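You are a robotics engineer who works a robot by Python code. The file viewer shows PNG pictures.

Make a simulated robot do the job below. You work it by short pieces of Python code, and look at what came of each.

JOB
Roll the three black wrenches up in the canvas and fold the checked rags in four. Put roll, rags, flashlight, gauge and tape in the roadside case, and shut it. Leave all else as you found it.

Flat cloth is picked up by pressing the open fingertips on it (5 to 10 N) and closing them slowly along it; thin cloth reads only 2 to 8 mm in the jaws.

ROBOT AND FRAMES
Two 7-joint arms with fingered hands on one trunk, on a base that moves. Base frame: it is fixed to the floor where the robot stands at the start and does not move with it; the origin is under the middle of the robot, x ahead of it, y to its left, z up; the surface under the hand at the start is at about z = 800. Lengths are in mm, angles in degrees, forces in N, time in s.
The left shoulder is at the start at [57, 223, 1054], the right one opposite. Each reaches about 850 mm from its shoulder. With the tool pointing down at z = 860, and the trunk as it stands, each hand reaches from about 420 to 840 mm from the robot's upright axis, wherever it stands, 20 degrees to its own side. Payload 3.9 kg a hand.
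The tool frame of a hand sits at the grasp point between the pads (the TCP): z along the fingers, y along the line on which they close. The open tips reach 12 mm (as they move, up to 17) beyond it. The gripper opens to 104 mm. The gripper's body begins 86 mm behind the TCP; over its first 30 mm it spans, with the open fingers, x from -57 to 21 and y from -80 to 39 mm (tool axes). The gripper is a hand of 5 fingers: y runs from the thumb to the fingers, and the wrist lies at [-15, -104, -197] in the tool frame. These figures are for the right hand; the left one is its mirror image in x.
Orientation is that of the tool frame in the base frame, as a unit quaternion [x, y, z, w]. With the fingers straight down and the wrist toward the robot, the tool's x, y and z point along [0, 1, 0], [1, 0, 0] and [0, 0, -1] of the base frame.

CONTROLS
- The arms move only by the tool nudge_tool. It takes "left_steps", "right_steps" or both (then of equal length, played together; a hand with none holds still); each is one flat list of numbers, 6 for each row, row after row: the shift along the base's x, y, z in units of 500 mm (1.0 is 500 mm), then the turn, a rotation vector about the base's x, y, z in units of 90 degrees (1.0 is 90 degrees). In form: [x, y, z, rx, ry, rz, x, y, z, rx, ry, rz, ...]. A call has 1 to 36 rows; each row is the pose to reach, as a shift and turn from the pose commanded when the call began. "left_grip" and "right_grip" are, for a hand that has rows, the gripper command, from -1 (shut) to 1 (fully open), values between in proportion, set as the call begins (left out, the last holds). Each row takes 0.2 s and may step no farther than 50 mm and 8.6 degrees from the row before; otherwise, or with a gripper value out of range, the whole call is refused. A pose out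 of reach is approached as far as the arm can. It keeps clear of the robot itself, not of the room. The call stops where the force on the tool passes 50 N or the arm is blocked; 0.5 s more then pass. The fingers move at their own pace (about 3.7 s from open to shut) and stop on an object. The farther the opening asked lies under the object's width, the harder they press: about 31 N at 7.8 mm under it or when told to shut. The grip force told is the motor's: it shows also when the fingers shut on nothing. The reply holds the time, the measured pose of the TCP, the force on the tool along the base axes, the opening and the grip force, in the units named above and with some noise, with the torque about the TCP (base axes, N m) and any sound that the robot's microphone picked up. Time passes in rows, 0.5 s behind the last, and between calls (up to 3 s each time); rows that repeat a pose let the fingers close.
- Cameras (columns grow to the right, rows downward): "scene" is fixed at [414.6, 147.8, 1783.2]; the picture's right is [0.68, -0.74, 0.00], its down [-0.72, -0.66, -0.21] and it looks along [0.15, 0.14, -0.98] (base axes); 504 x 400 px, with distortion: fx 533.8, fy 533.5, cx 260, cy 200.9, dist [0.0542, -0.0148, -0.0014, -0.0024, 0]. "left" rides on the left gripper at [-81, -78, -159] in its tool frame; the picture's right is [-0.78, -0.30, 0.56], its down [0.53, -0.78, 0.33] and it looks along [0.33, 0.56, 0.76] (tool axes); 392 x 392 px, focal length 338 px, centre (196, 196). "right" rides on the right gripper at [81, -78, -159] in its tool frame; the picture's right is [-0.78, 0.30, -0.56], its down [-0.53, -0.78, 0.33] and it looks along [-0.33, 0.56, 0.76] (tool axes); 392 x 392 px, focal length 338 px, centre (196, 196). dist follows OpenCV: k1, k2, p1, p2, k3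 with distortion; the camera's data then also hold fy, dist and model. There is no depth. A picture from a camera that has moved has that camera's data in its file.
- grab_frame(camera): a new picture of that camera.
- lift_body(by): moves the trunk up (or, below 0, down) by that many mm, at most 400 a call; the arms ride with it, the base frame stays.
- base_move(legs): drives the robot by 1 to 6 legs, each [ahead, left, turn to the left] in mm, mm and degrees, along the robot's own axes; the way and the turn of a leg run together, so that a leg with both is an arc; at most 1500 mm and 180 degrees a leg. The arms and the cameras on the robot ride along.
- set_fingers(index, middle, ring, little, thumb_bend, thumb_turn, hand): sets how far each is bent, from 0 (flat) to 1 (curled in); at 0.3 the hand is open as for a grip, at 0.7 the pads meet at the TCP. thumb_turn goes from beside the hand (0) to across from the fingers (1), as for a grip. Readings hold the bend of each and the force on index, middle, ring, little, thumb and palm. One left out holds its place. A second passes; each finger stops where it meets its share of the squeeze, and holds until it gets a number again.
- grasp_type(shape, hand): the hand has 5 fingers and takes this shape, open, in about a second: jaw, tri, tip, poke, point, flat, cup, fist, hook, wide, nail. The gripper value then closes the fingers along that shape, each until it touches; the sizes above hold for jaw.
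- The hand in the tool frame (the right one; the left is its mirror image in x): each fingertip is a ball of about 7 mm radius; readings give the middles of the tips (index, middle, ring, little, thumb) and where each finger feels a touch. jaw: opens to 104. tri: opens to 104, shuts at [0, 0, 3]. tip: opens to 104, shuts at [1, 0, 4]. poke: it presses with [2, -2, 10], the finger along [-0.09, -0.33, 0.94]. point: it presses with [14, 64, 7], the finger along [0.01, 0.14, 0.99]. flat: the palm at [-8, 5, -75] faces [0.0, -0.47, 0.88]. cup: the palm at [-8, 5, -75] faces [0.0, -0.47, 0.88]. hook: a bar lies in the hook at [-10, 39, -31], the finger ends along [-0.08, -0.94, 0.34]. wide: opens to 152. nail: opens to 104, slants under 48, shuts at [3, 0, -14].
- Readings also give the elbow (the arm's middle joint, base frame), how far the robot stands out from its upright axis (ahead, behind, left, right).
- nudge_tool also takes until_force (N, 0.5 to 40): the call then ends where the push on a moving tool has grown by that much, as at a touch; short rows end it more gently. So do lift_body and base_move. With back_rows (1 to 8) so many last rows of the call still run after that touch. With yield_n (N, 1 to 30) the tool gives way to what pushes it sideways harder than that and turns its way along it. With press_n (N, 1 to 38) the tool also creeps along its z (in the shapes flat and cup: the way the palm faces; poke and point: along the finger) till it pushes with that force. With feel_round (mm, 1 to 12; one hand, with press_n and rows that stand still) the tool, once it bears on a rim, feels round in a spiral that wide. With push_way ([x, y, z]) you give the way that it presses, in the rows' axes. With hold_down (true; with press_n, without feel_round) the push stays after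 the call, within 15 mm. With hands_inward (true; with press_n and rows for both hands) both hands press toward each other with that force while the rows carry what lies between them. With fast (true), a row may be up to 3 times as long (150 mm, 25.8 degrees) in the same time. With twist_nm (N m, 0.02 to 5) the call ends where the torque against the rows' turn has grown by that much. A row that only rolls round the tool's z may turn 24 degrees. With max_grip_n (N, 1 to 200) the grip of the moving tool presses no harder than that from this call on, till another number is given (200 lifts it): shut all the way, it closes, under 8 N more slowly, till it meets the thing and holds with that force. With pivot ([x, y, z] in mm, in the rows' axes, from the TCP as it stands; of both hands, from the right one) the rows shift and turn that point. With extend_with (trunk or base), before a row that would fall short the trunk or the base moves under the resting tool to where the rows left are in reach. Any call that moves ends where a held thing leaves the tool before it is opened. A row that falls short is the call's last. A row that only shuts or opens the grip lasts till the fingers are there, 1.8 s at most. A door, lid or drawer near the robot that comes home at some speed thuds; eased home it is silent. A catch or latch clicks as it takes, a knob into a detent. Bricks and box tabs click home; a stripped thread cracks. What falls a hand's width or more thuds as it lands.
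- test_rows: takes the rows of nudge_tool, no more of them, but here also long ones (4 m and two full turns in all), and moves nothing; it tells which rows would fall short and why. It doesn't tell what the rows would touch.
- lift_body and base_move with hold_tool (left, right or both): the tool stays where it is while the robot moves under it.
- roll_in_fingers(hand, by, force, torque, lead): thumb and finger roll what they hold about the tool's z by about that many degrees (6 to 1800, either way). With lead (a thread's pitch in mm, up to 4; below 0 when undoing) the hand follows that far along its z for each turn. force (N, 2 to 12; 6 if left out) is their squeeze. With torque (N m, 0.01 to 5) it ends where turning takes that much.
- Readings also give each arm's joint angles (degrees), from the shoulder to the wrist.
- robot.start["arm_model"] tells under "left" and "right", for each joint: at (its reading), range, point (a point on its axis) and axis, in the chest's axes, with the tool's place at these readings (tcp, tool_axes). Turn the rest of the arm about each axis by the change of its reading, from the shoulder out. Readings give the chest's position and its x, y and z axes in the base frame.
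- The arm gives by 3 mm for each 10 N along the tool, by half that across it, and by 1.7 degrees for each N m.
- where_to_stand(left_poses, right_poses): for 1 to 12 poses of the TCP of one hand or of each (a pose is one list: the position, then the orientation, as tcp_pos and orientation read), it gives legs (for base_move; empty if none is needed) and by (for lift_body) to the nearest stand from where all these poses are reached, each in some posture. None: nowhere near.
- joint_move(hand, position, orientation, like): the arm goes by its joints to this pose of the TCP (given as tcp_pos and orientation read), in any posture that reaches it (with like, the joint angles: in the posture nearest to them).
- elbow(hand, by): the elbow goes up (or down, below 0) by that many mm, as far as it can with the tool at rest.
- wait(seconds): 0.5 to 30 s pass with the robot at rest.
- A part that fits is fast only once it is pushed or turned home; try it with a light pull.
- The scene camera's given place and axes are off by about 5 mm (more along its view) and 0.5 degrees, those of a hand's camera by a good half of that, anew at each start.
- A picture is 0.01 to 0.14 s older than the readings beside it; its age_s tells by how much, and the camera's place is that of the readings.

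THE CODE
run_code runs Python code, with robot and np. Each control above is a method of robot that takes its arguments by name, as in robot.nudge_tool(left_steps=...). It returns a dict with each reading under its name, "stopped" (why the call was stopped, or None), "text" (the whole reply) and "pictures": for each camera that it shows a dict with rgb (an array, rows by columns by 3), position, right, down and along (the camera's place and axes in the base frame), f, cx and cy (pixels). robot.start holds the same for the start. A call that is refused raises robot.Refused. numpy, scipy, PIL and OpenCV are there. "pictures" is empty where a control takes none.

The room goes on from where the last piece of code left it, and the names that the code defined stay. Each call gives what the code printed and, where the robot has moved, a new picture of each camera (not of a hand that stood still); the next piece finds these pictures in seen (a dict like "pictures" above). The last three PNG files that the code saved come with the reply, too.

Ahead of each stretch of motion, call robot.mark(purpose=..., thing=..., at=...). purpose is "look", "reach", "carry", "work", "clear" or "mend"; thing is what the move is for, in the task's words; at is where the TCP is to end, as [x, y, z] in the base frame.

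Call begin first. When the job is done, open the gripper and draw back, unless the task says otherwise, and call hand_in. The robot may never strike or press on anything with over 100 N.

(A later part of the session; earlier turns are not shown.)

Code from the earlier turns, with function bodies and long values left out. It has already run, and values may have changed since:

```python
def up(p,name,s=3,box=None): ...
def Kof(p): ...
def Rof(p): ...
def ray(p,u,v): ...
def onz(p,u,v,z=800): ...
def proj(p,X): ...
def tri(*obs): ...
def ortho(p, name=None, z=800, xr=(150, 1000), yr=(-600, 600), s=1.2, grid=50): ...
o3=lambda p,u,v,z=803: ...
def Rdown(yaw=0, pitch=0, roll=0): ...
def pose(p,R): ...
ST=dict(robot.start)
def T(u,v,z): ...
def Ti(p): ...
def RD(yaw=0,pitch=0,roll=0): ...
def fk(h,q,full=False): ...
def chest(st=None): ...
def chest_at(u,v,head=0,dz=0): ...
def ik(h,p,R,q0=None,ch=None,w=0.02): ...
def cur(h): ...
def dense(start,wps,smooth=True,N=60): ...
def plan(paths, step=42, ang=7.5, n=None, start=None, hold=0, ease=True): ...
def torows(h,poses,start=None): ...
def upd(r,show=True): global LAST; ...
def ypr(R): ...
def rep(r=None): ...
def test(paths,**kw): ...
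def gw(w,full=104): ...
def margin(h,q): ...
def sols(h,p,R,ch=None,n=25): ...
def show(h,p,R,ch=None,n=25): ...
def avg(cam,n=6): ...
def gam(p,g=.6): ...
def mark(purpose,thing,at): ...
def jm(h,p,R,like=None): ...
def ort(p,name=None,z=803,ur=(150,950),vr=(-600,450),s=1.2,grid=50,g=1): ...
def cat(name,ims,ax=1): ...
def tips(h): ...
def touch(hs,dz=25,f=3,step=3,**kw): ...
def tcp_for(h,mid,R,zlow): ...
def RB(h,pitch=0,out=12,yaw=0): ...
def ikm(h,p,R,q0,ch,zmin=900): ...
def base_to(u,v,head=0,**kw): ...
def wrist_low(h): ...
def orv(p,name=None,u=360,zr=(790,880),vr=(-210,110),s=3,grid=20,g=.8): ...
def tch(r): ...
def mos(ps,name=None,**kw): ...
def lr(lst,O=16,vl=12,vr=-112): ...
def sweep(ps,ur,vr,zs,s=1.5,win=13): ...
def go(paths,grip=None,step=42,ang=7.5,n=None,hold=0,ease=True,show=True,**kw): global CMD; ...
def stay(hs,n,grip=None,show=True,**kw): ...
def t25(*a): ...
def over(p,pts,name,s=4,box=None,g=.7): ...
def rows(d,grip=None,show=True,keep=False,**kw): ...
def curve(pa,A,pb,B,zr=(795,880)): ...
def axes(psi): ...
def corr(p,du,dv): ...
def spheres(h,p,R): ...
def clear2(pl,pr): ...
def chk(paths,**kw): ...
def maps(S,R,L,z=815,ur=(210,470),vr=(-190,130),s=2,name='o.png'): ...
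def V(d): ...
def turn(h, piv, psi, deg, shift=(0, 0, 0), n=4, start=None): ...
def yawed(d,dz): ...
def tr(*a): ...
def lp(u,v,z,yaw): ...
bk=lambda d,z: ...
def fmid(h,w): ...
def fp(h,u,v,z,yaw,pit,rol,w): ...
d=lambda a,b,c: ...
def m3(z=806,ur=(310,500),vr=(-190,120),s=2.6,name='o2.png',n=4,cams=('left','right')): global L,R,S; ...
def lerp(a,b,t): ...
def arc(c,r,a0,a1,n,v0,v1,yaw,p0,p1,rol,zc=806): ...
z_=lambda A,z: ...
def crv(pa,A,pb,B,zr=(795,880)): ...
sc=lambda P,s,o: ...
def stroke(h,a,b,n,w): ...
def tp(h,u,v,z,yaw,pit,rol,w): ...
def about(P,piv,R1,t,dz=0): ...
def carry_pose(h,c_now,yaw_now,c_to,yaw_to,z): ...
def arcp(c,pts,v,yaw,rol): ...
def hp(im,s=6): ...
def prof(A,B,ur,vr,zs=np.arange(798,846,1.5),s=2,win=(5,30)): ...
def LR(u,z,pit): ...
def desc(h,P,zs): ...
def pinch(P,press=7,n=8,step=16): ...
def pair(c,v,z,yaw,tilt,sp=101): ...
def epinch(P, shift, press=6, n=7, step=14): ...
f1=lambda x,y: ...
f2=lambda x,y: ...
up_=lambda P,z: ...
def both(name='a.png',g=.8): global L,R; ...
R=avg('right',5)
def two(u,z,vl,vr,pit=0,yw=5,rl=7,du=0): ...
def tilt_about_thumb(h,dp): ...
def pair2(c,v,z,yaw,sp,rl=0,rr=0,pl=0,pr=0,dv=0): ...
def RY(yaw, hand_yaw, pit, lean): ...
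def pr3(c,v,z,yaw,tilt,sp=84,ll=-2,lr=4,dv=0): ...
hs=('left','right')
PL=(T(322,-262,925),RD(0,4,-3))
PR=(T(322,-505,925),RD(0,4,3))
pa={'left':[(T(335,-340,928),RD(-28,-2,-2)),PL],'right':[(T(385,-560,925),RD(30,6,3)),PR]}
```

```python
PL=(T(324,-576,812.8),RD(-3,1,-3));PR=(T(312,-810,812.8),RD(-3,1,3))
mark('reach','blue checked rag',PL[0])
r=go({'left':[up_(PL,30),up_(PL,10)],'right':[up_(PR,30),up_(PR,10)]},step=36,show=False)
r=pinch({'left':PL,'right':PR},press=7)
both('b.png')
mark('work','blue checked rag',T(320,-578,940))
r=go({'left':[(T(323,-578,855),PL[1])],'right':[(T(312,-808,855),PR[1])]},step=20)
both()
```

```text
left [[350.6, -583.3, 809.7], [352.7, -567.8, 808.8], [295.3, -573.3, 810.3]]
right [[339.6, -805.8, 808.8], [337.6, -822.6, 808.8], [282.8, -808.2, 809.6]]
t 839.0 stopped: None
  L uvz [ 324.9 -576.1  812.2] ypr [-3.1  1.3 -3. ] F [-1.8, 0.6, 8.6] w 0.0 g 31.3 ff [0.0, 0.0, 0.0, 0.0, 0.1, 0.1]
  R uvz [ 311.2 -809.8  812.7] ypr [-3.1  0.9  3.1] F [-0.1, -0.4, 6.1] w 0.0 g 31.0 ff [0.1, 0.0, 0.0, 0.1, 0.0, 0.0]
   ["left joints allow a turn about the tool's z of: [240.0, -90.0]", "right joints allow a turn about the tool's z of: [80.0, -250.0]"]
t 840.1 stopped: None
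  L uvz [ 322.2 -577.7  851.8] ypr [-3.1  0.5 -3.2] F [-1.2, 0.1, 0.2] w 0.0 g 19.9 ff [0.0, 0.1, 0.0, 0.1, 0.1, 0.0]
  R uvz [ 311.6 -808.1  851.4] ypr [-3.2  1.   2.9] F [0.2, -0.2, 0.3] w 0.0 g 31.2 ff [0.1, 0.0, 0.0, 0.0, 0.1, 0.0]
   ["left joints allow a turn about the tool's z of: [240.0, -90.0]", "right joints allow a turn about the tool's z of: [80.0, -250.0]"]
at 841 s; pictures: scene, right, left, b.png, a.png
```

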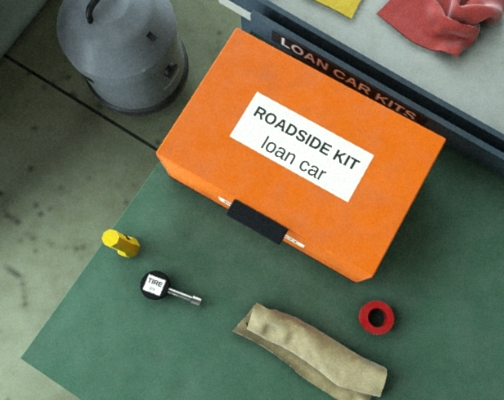

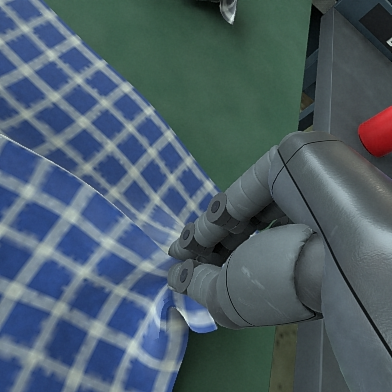

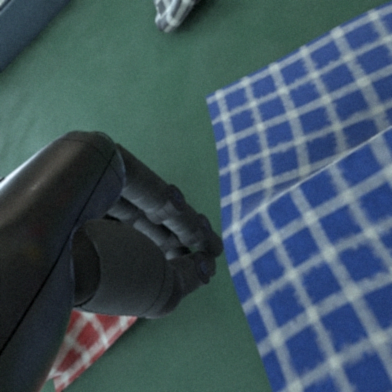

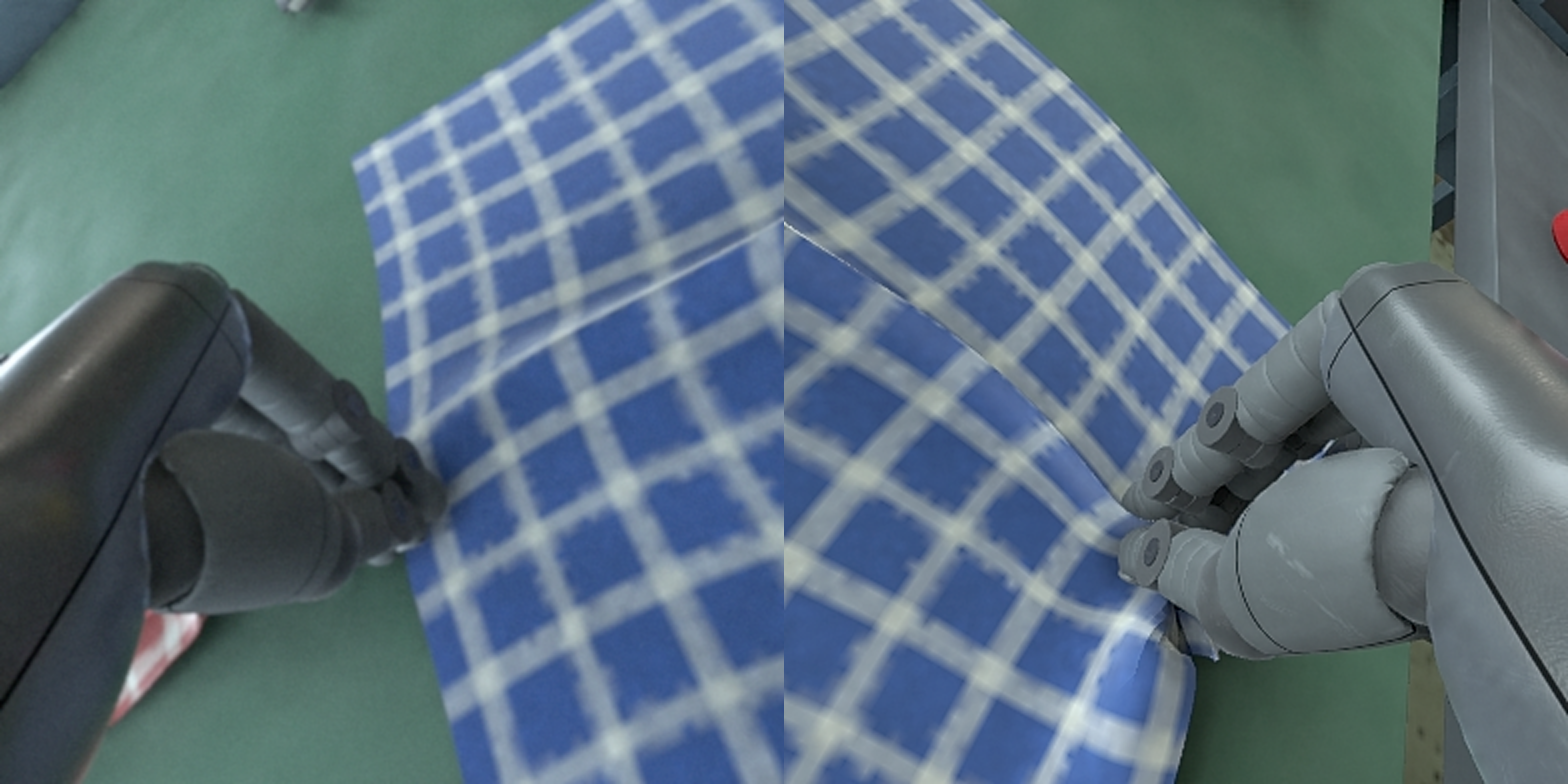

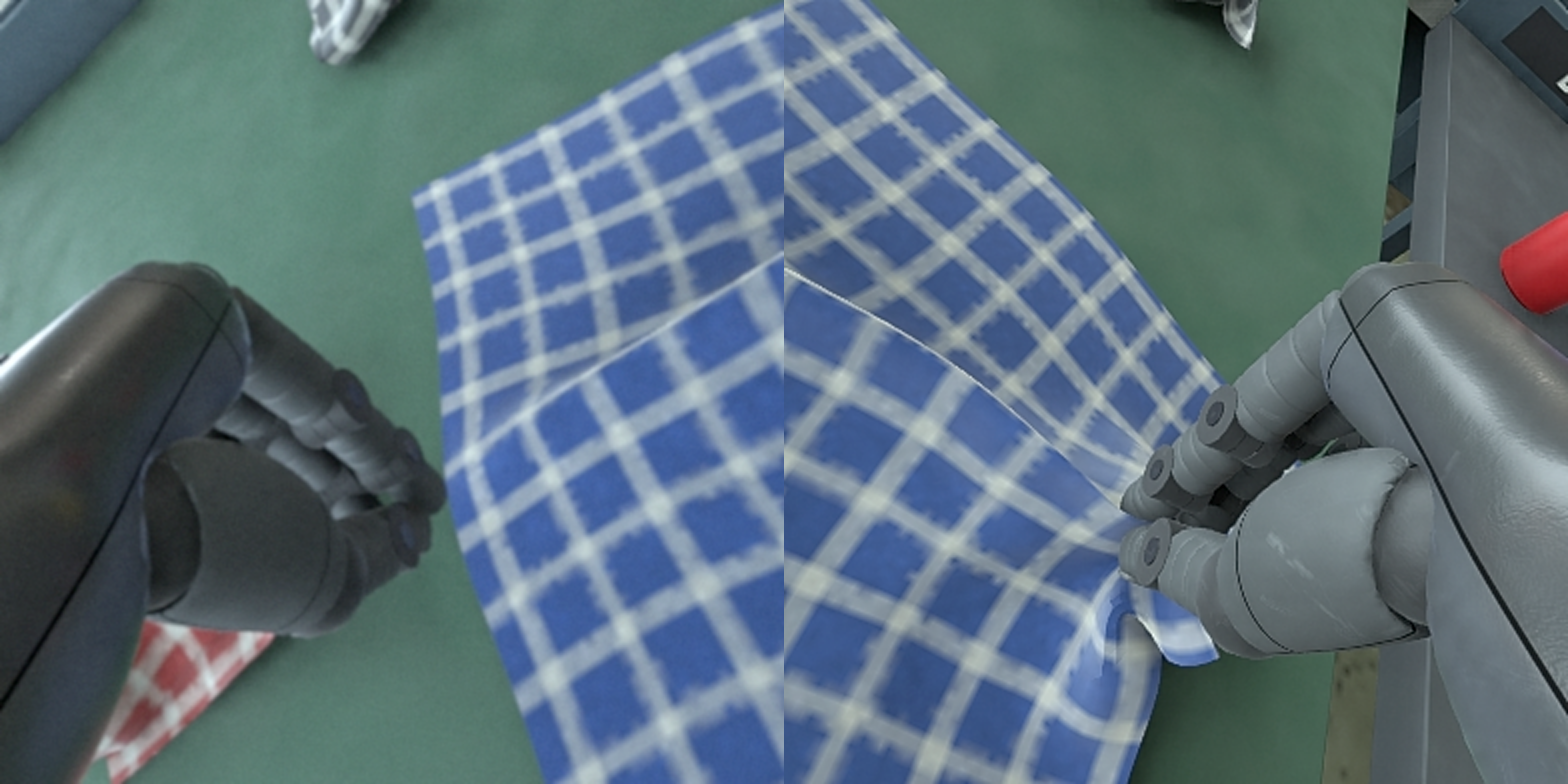

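```python
m3(z=804,ur=(230,480),vr=(-880,-540),s=2.6,name='o2.png')
up(gam(R,.8),'r.png',5,(110,190,290,392))
print(ST['right_fingertips'],ST['left_fingertips'])
```

```text
[[6.6, 1.6, 4.7], [-9.9, 0.6, 3.3], [-27.4, 0.4, 0.5], [-42.5, 1.9, -12.6], [2.1, -9.2, 3.2]] [[-5.7, 4.8, 5.5], [10.2, 1.8, 2.7], [27.3, 3.2, -0.2], [42.7, 4.7, -12.1], [0.5, -3.3, 3.0]]
at 841 s; pictures: o2.png, r.png
```

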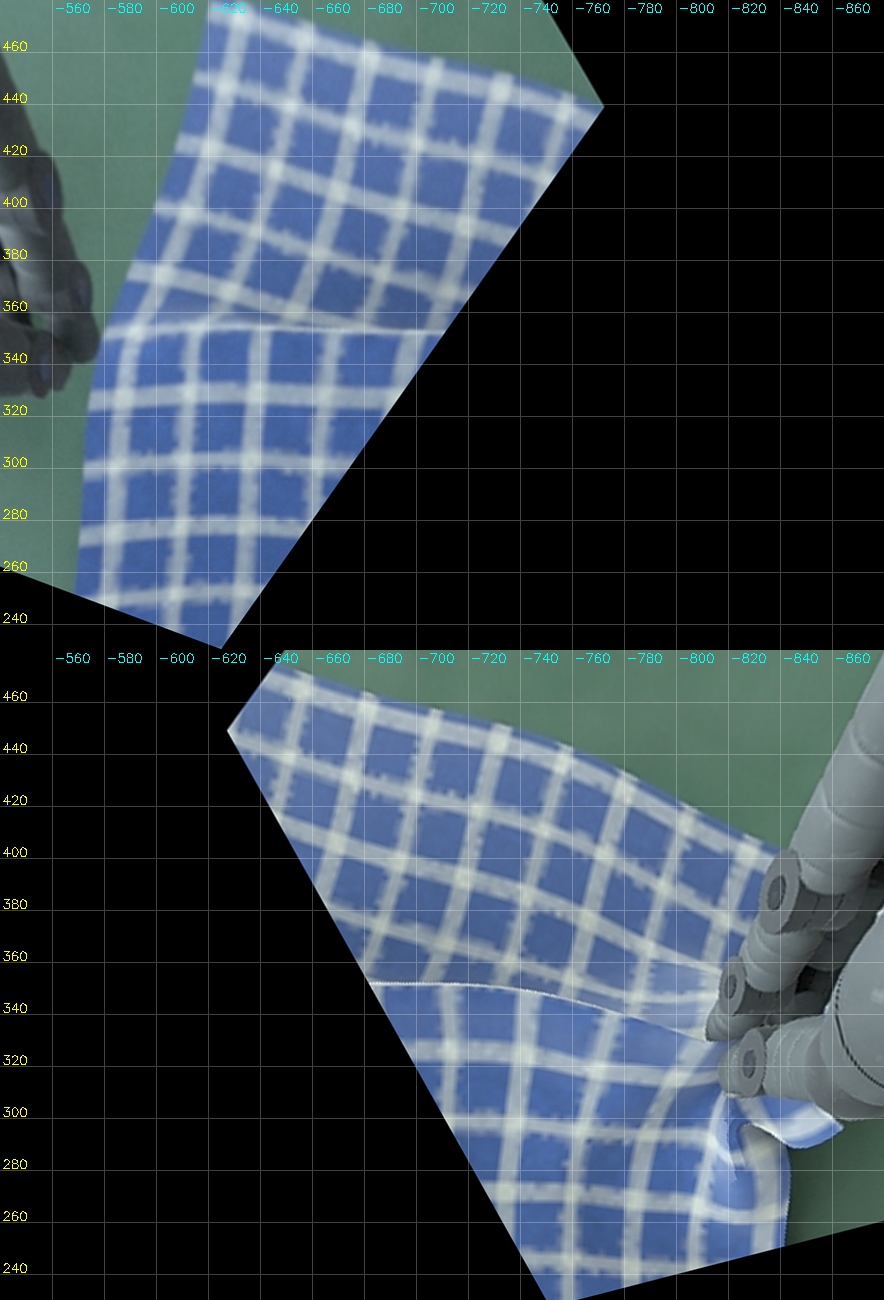

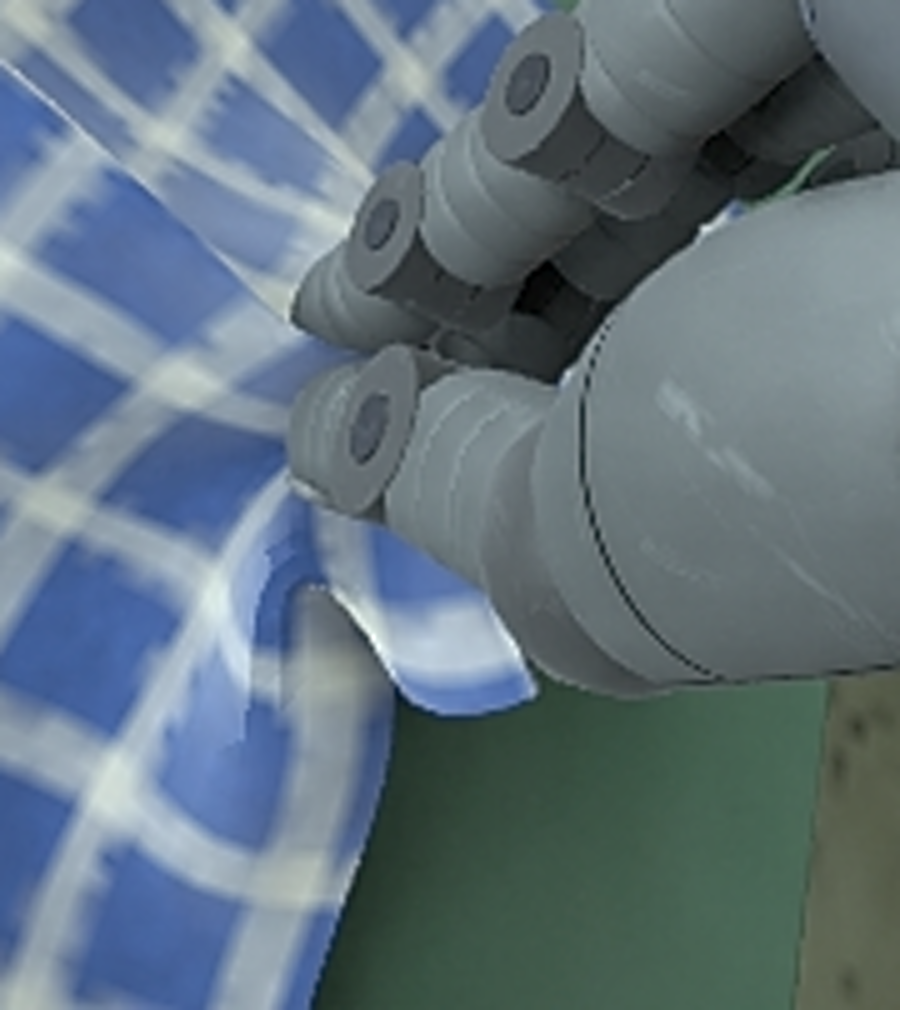

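```python
PL=(T(346,-610,813),RD(-9,0.8,-4))
PR=(T(314,-806,838),RD(-3,1,5))
print(clear2(PL,cur('right')),clear2(PL,PR))
mark('mend','blue checked rag',PL[0])
r=go({'left':[up_(PL,36)],'right':[PR]},grip={'left':gw(44)},n=7,show=False)
print(ST['left_width'])
r=go({'left':[up_(PL,10)]},step=20,show=False)
both('b.png')
r=pinch({'left':PL},press=7)
print(ST['left_fingertips'])
both()
```

```text
(25, 168) (24, 167)
43.9
left [[373.9, -620.4, 809.1], [376.3, -604.1, 808.9], [317.1, -605.2, 810.4]]
t 848.8 stopped: None
  L uvz [ 346.6 -610.1  813.2] ypr [-9.4  1.  -4.1] F [-2.0, 0.7, 6.8] w 0.0 g 31.0 ff [0.0, 0.0, 0.0, 0.0, 0.1, 0.1]
  R uvz [ 314.3 -806.2  838.4] ypr [-3.1  1.1  5.1] F [0.3, -0.3, 0.4] w 0.0 g 30.9 ff [0.0, 0.1, 0.1, 0.0, 0.0, 0.0]
   ["left joints allow a turn about the tool's z of: [230.0, -100.0]"]
[[-7.2, 1.6, 4.9], [13.1, 1.8, 2.5], [28.6, 0.9, 1.4], [41.4, 1.6, -12.0], [0.6, -10.8, 3.4]]
at 849 s; pictures: scene, right, left, b.png, a.png
```

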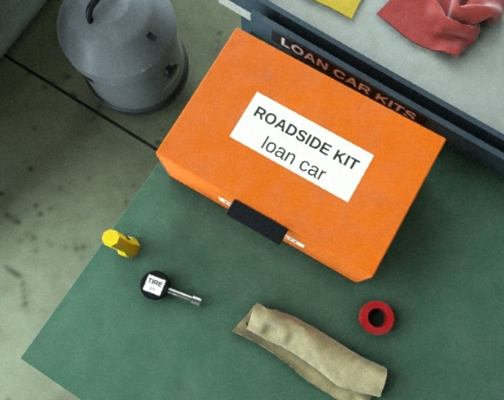

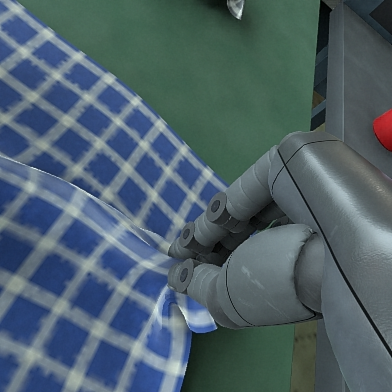

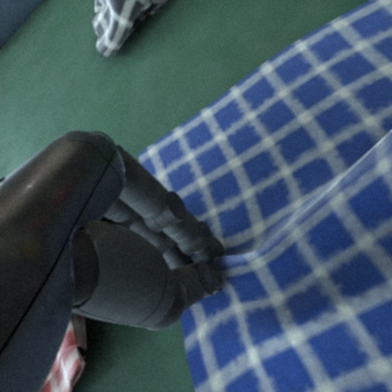

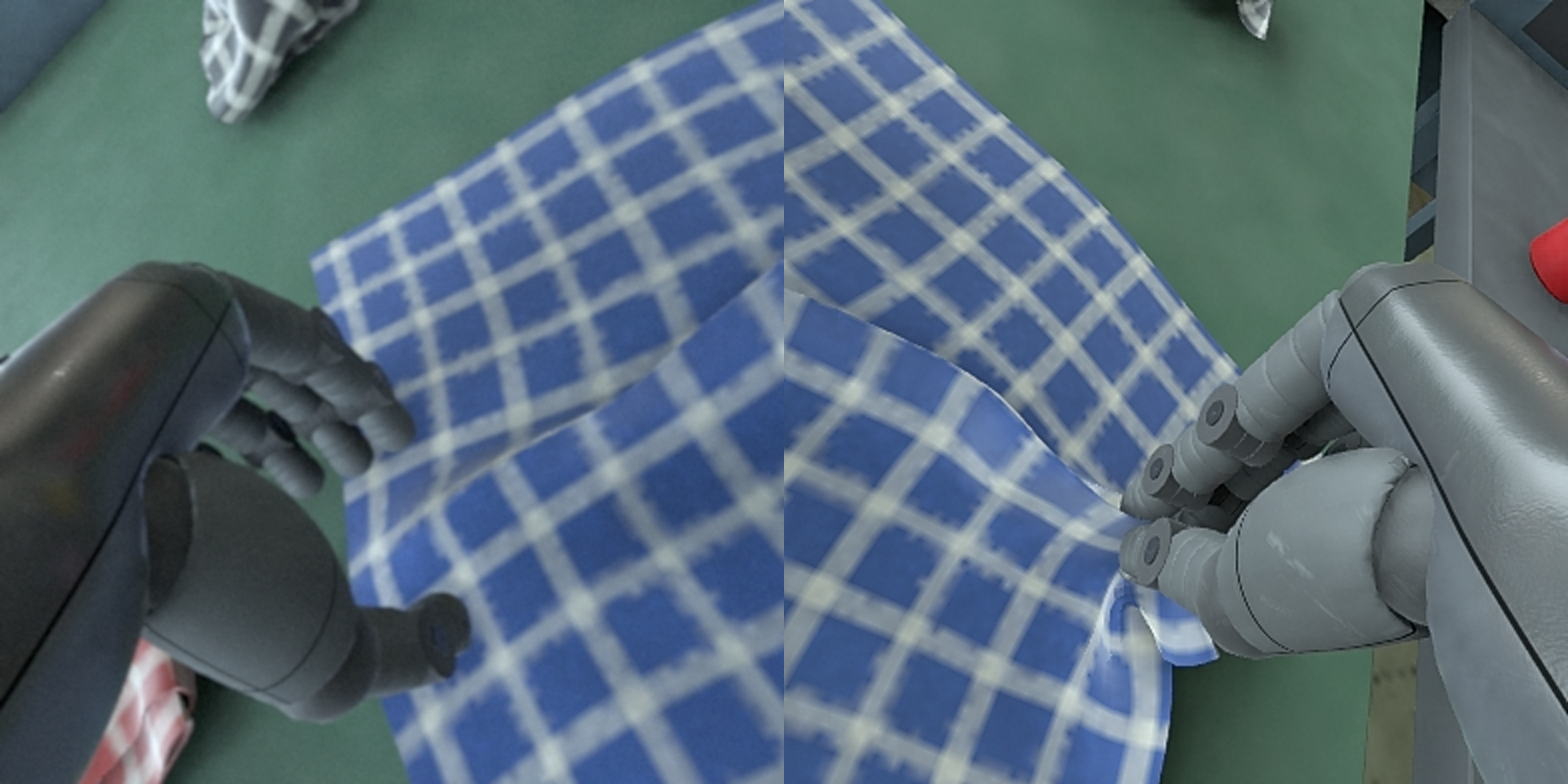

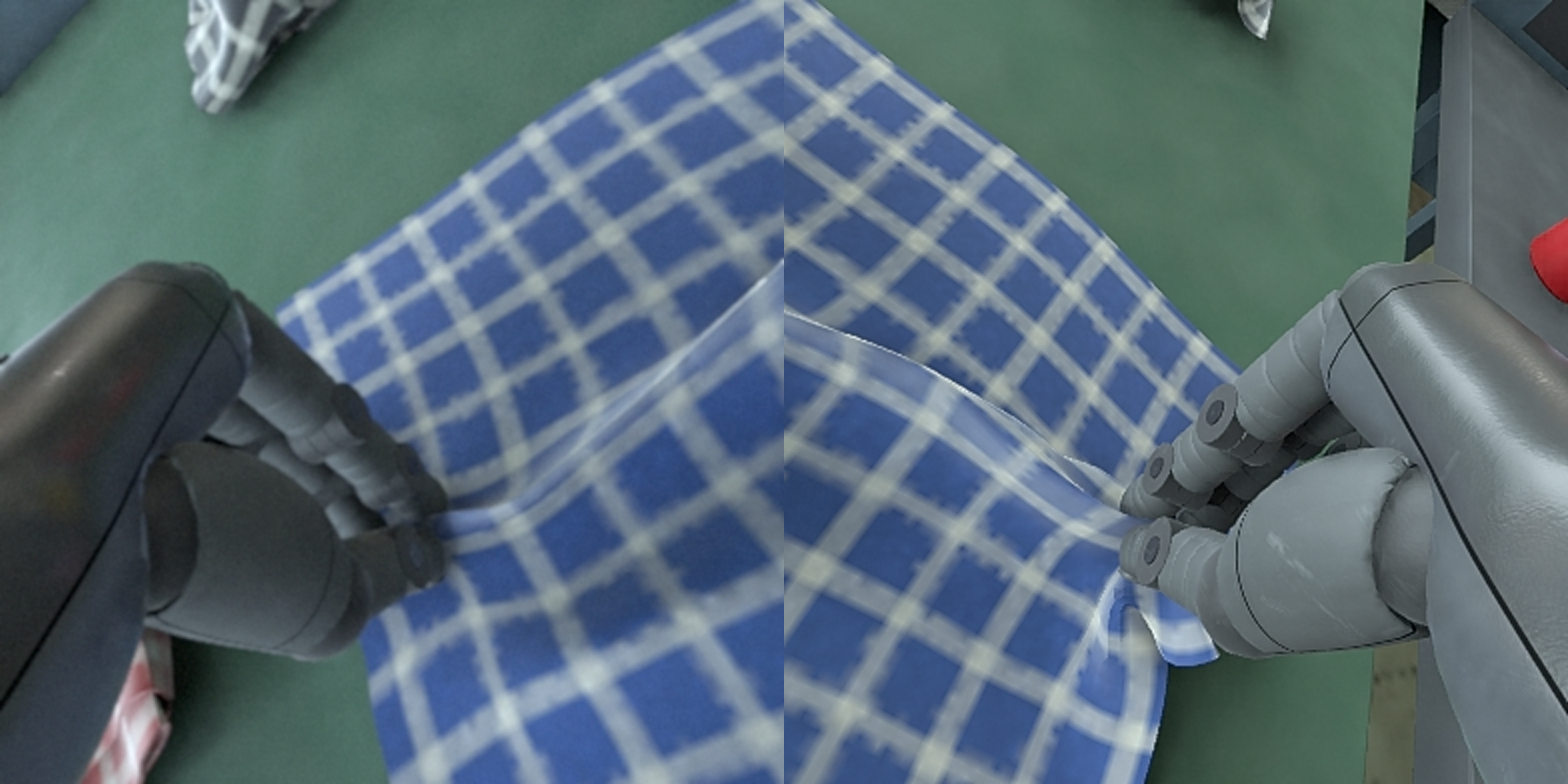

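```python
W=[((T(340,-610,850),RD(-7,0,-4)),(T(318,-806,855),RD(-2,0,5))),((T(322,-607,945),RD(-2,0,-4)),(T(322,-804,945),RD(2,0,5)))]
pa={'left':[w[0] for w in W],'right':[w[1] for w in W]}
mark('work','blue checked rag',W[-1][0][0])
chk(pa,step=20)
r=go(pa,step=20)
both()
```

```text
cam/body clearance [(21, 167), (17, 165), (15, 164), (15, 164), (15, 164), (14, 164), (14, 164), (14, 164)]
8 rows: every row is in reach
t 851.0 stopped: None
  L uvz [ 321.6 -606.8  941.4] ypr [-1.9 -0.  -3.7] F [-1.4, 0.3, 0.2] w 0.0 g 31.2 ff [0.0, 0.0, 0.0, 0.1, 0.0, 0.0]
  R uvz [ 321.9 -804.2  944.6] ypr [ 2.1 -0.4  5. ] F [0.3, -0.2, 0.1] w 0.0 g 31.5 ff [0.0, 0.0, 0.1, 0.1, 0.1, 0.0]
   ["left joints allow a turn about the tool's z of: [230.0, -130.0]", "right joints allow a turn about the tool's z of: [130.0, -230.0]"]
at 852 s; pictures: scene, right, left, a.png
```

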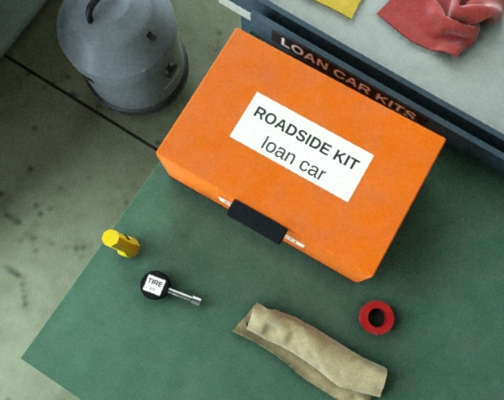

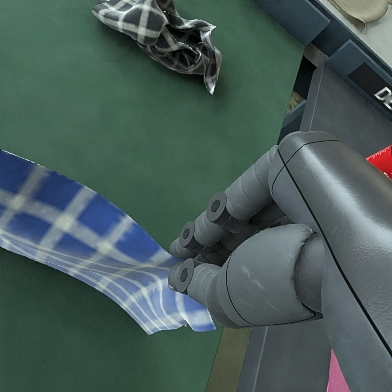

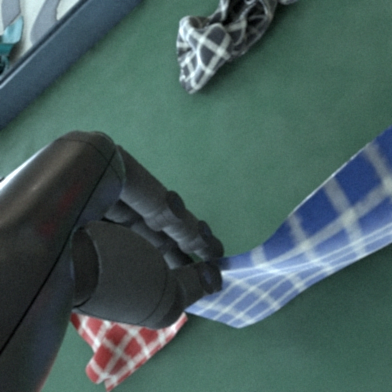

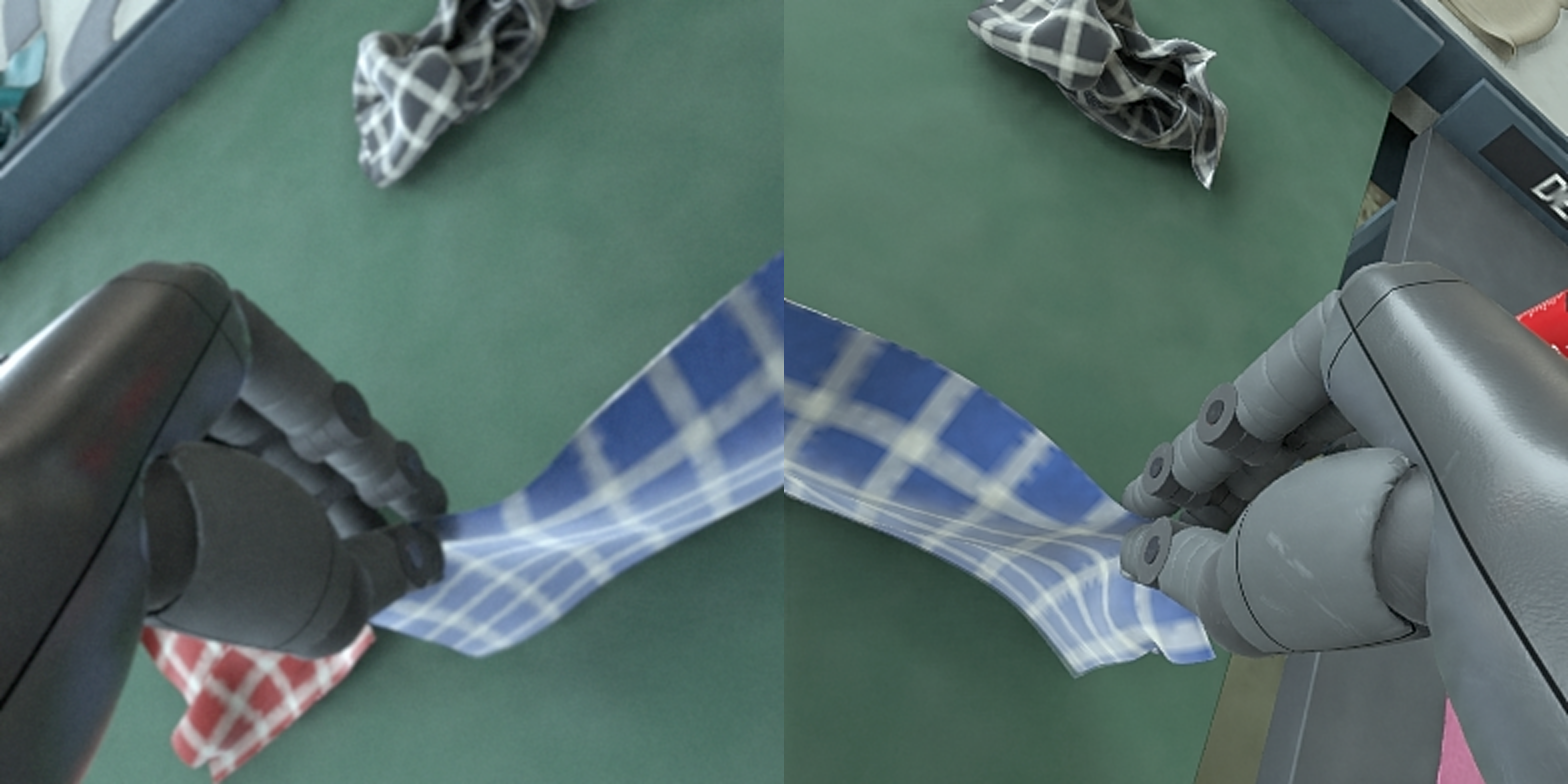

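```python
def two2(u,z,pit,vl=-607,vr=-803): return (T(u,vl,z),RD(-2,pit,-4.5)),(T(u,vr,z),RD(2,pit,5))
W=[two2(372,908,-11),two2(430,862,-20),two2(480,821,-25)]
pa={'left':[w[0] for w in W],'right':[w[1] for w in W]}
mark('work','blue checked rag',W[-1][0][0])
chk(pa,step=24)
r=go(pa,step=24)
both('b.png')
mark('clear','blue checked rag',T(440,-607,930))
r=rows({h:[(cur(h)[0]+V([1,0,1])*k,cur(h)[1]) for k in (0.5,1,2,3,4,5)] for h in hs},grip={h:gw(40) for h in hs},show=False)
pa={'left':[(cur('left')[0]+V([14,0,28]),cur('left')[1]),(T(440,-590,925),RD(-15,-3,-3))],'right':[(cur('right')[0]+V([14,0,28]),cur('right')[1]),(T(450,-815,925),RD(22,-3,3))]}
r=go(pa,step=36)
both()
m3(z=806,ur=(300,740),vr=(-880,-540),s=2,name='o2.png')
```

```text
cam/body clearance [(14, 164), (14, 163), (14, 163), (14, 162), (14, 162), (13, 161), (13, 161), (13, 161), (12, 160), (12, 160)]
10 rows: every row is in reach
t 854.8 stopped: None
  L uvz [ 479.4 -607.3  821.5] ypr [ -1.9 -24.8  -4.7] F [-0.9, 0.2, 0.2] w 0.0 g 31.1 ff [0.1, 0.0, 0.0, 0.0, 0.1, 0.0]
  R uvz [ 479.9 -802.2  820.6] ypr [  2.3 -24.6   4.8] F [0.1, 0.0, 0.2] w 0.0 g 30.8 ff [0.0, 0.0, 0.0, 0.0, 0.0, 0.0]
   ["left joints allow a turn about the tool's z of: [70.0, -70.0]", "right joints allow a turn about the tool's z of: [70.0, -70.0]"]
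t 860.4 stopped: None
  L uvz [ 439.8 -590.7  925.3] ypr [-15.1  -3.4  -3. ] F [-1.0, 0.1, 0.0] w 40.9 g 0.0 ff [0.1, 0.0, 0.0, 0.0, 0.1, 0.0]
  R uvz [ 449.2 -815.2  924.3] ypr [21.8 -3.5  3.2] F [0.3, -0.2, 0.3] w 41.2 g 0.1 ff [0.0, 0.0, 0.1, 0.1, 0.0, 0.1]
   ["left joints allow a turn about the tool's z of: [120.0, -140.0]", "right joints allow a turn about the tool's z of: [140.0, -110.0]"]
at 860 s; pictures: scene, right, left, b.png, a.png, o2.png
```

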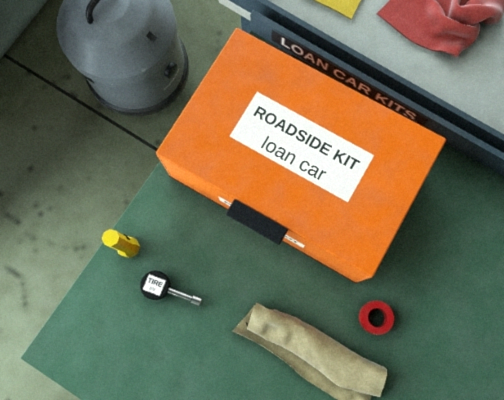

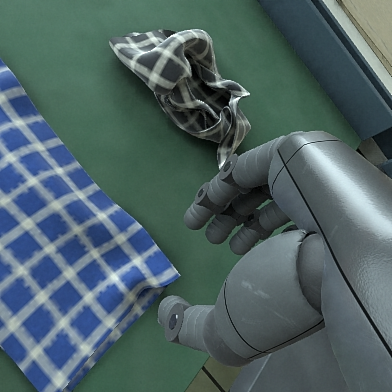

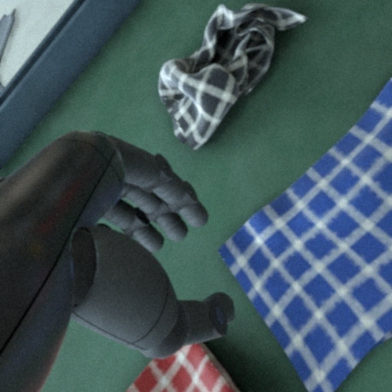

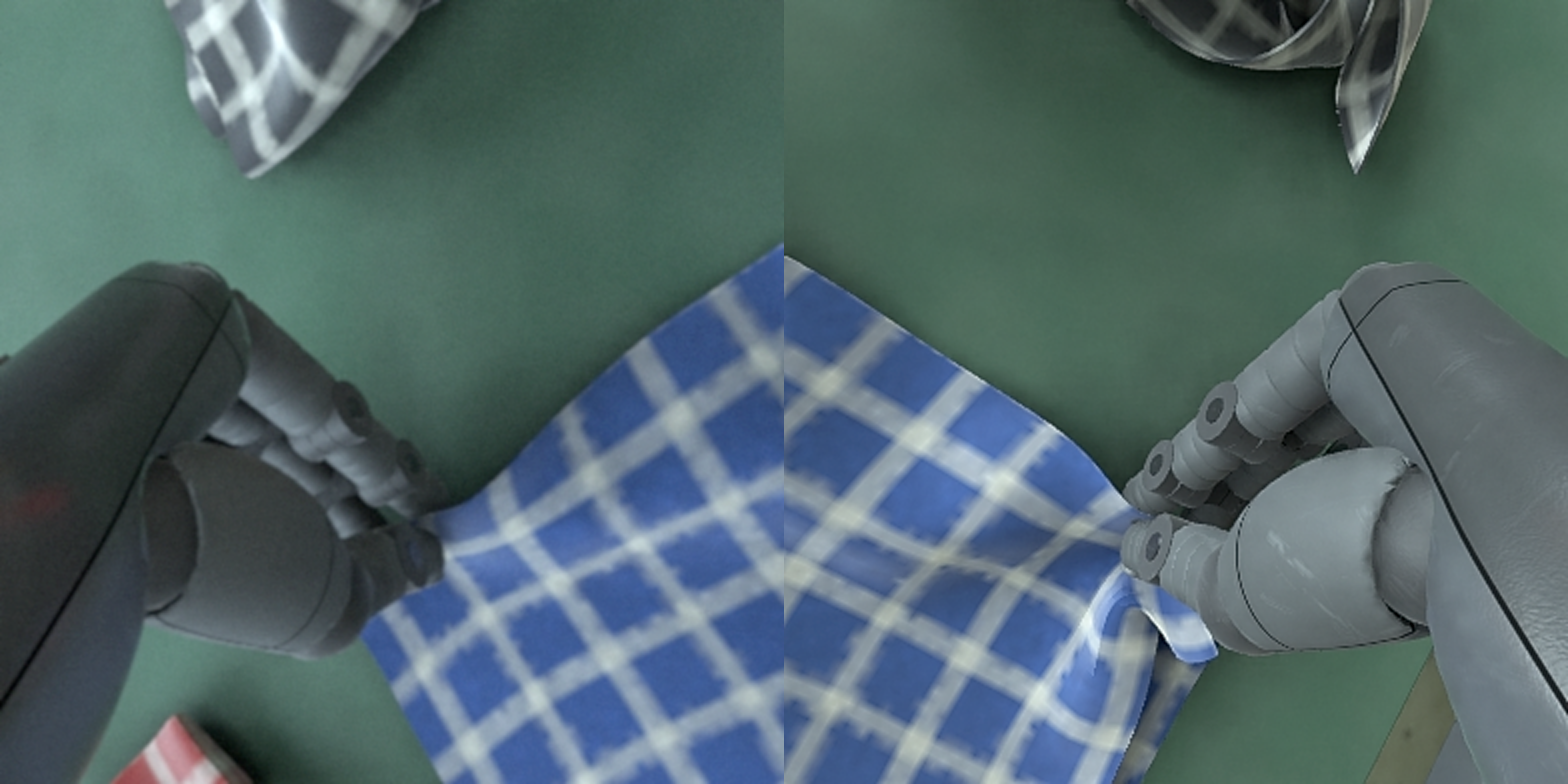

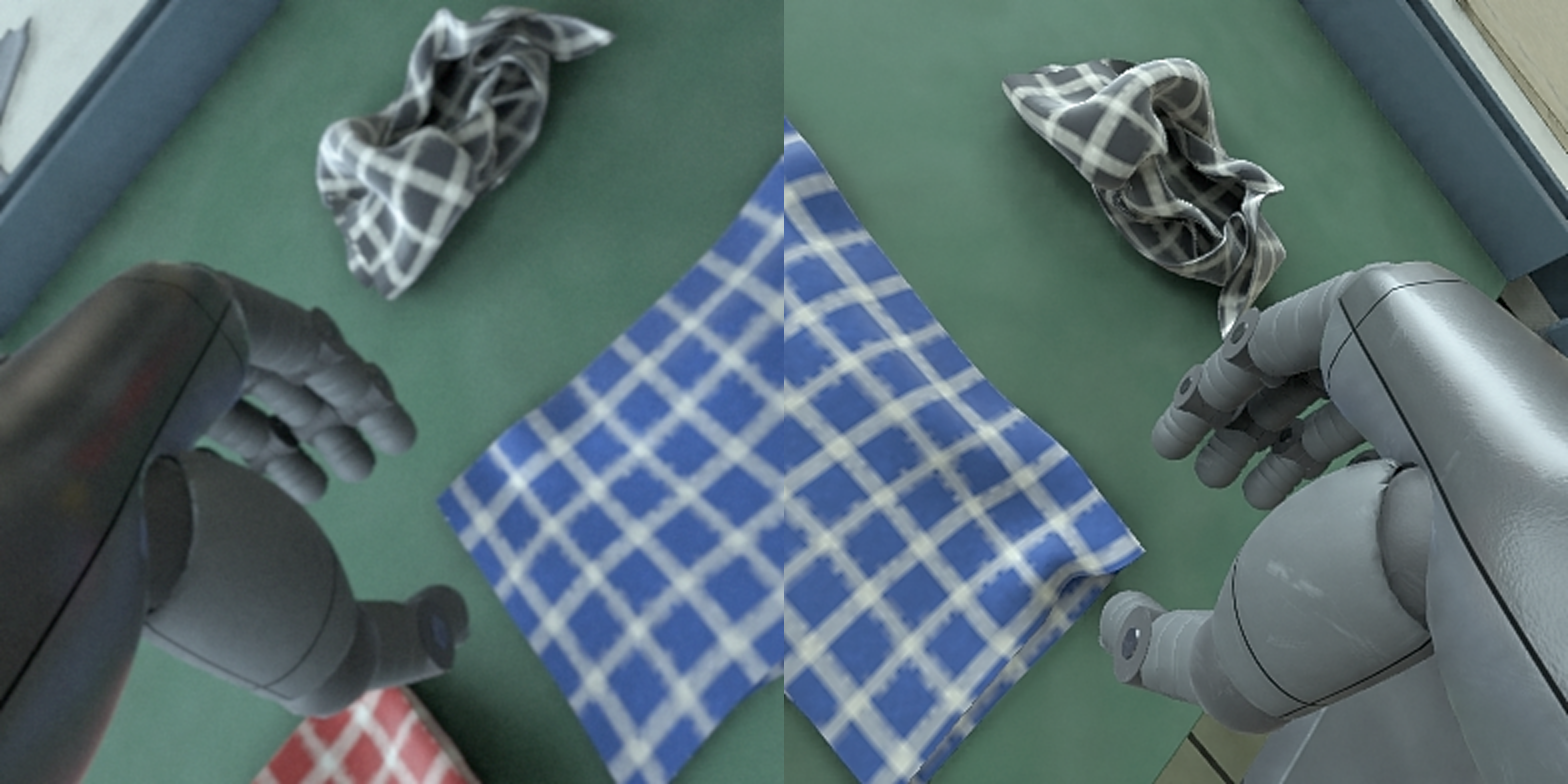

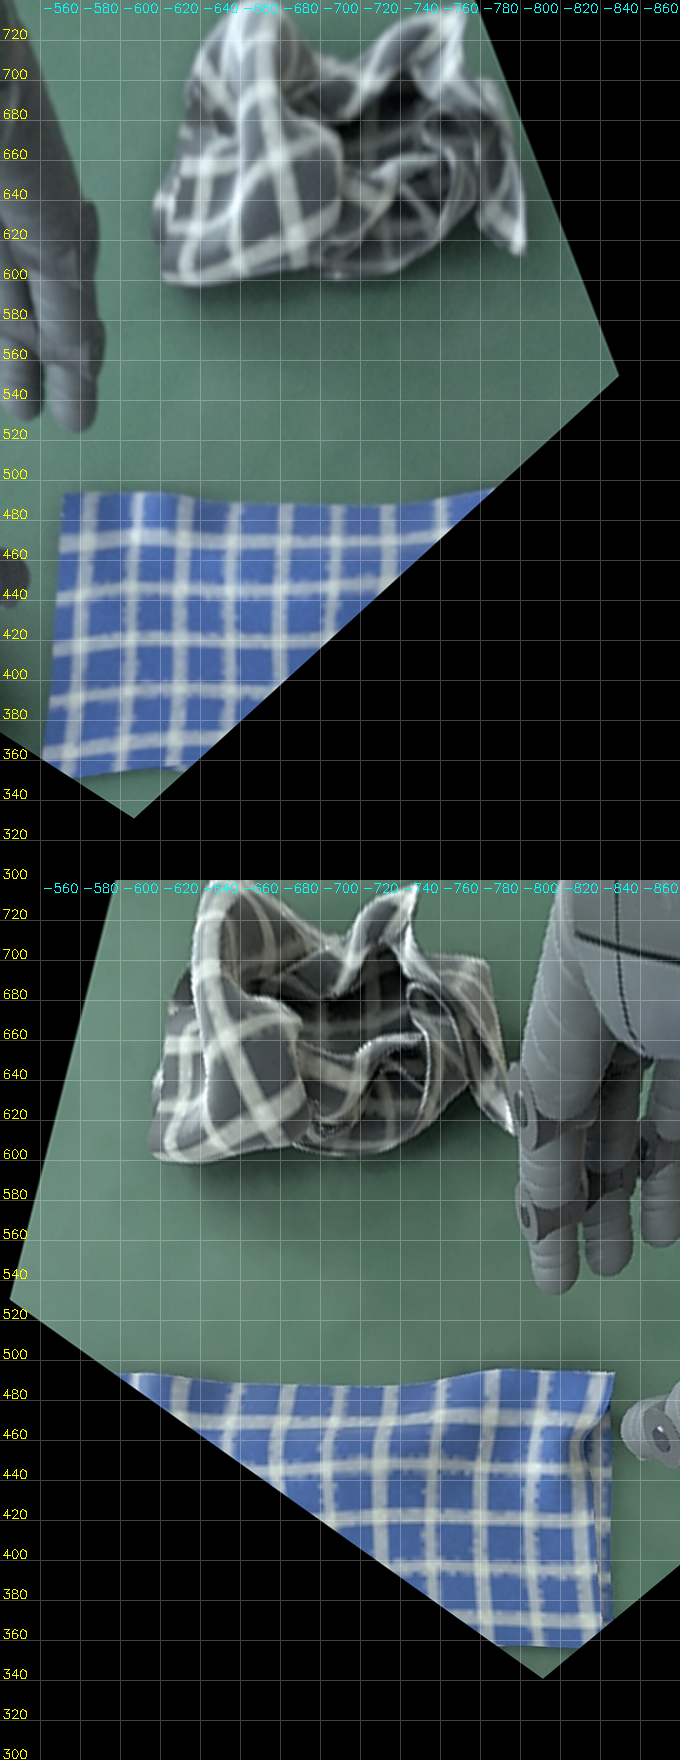

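```python
L=avg('left',10);R=avg('right',10)
up(gam(L,.7),'l.png',6,(145,0,320,160));up(gam(R,.7),'r.png',6,(100,20,265,180))
up(gam(R,.8),'r2.png',5,(0,180,190,392))
Lg,Rg=L,R
```

```text
at 860 s; pictures: l.png, r.png, r2.png
```

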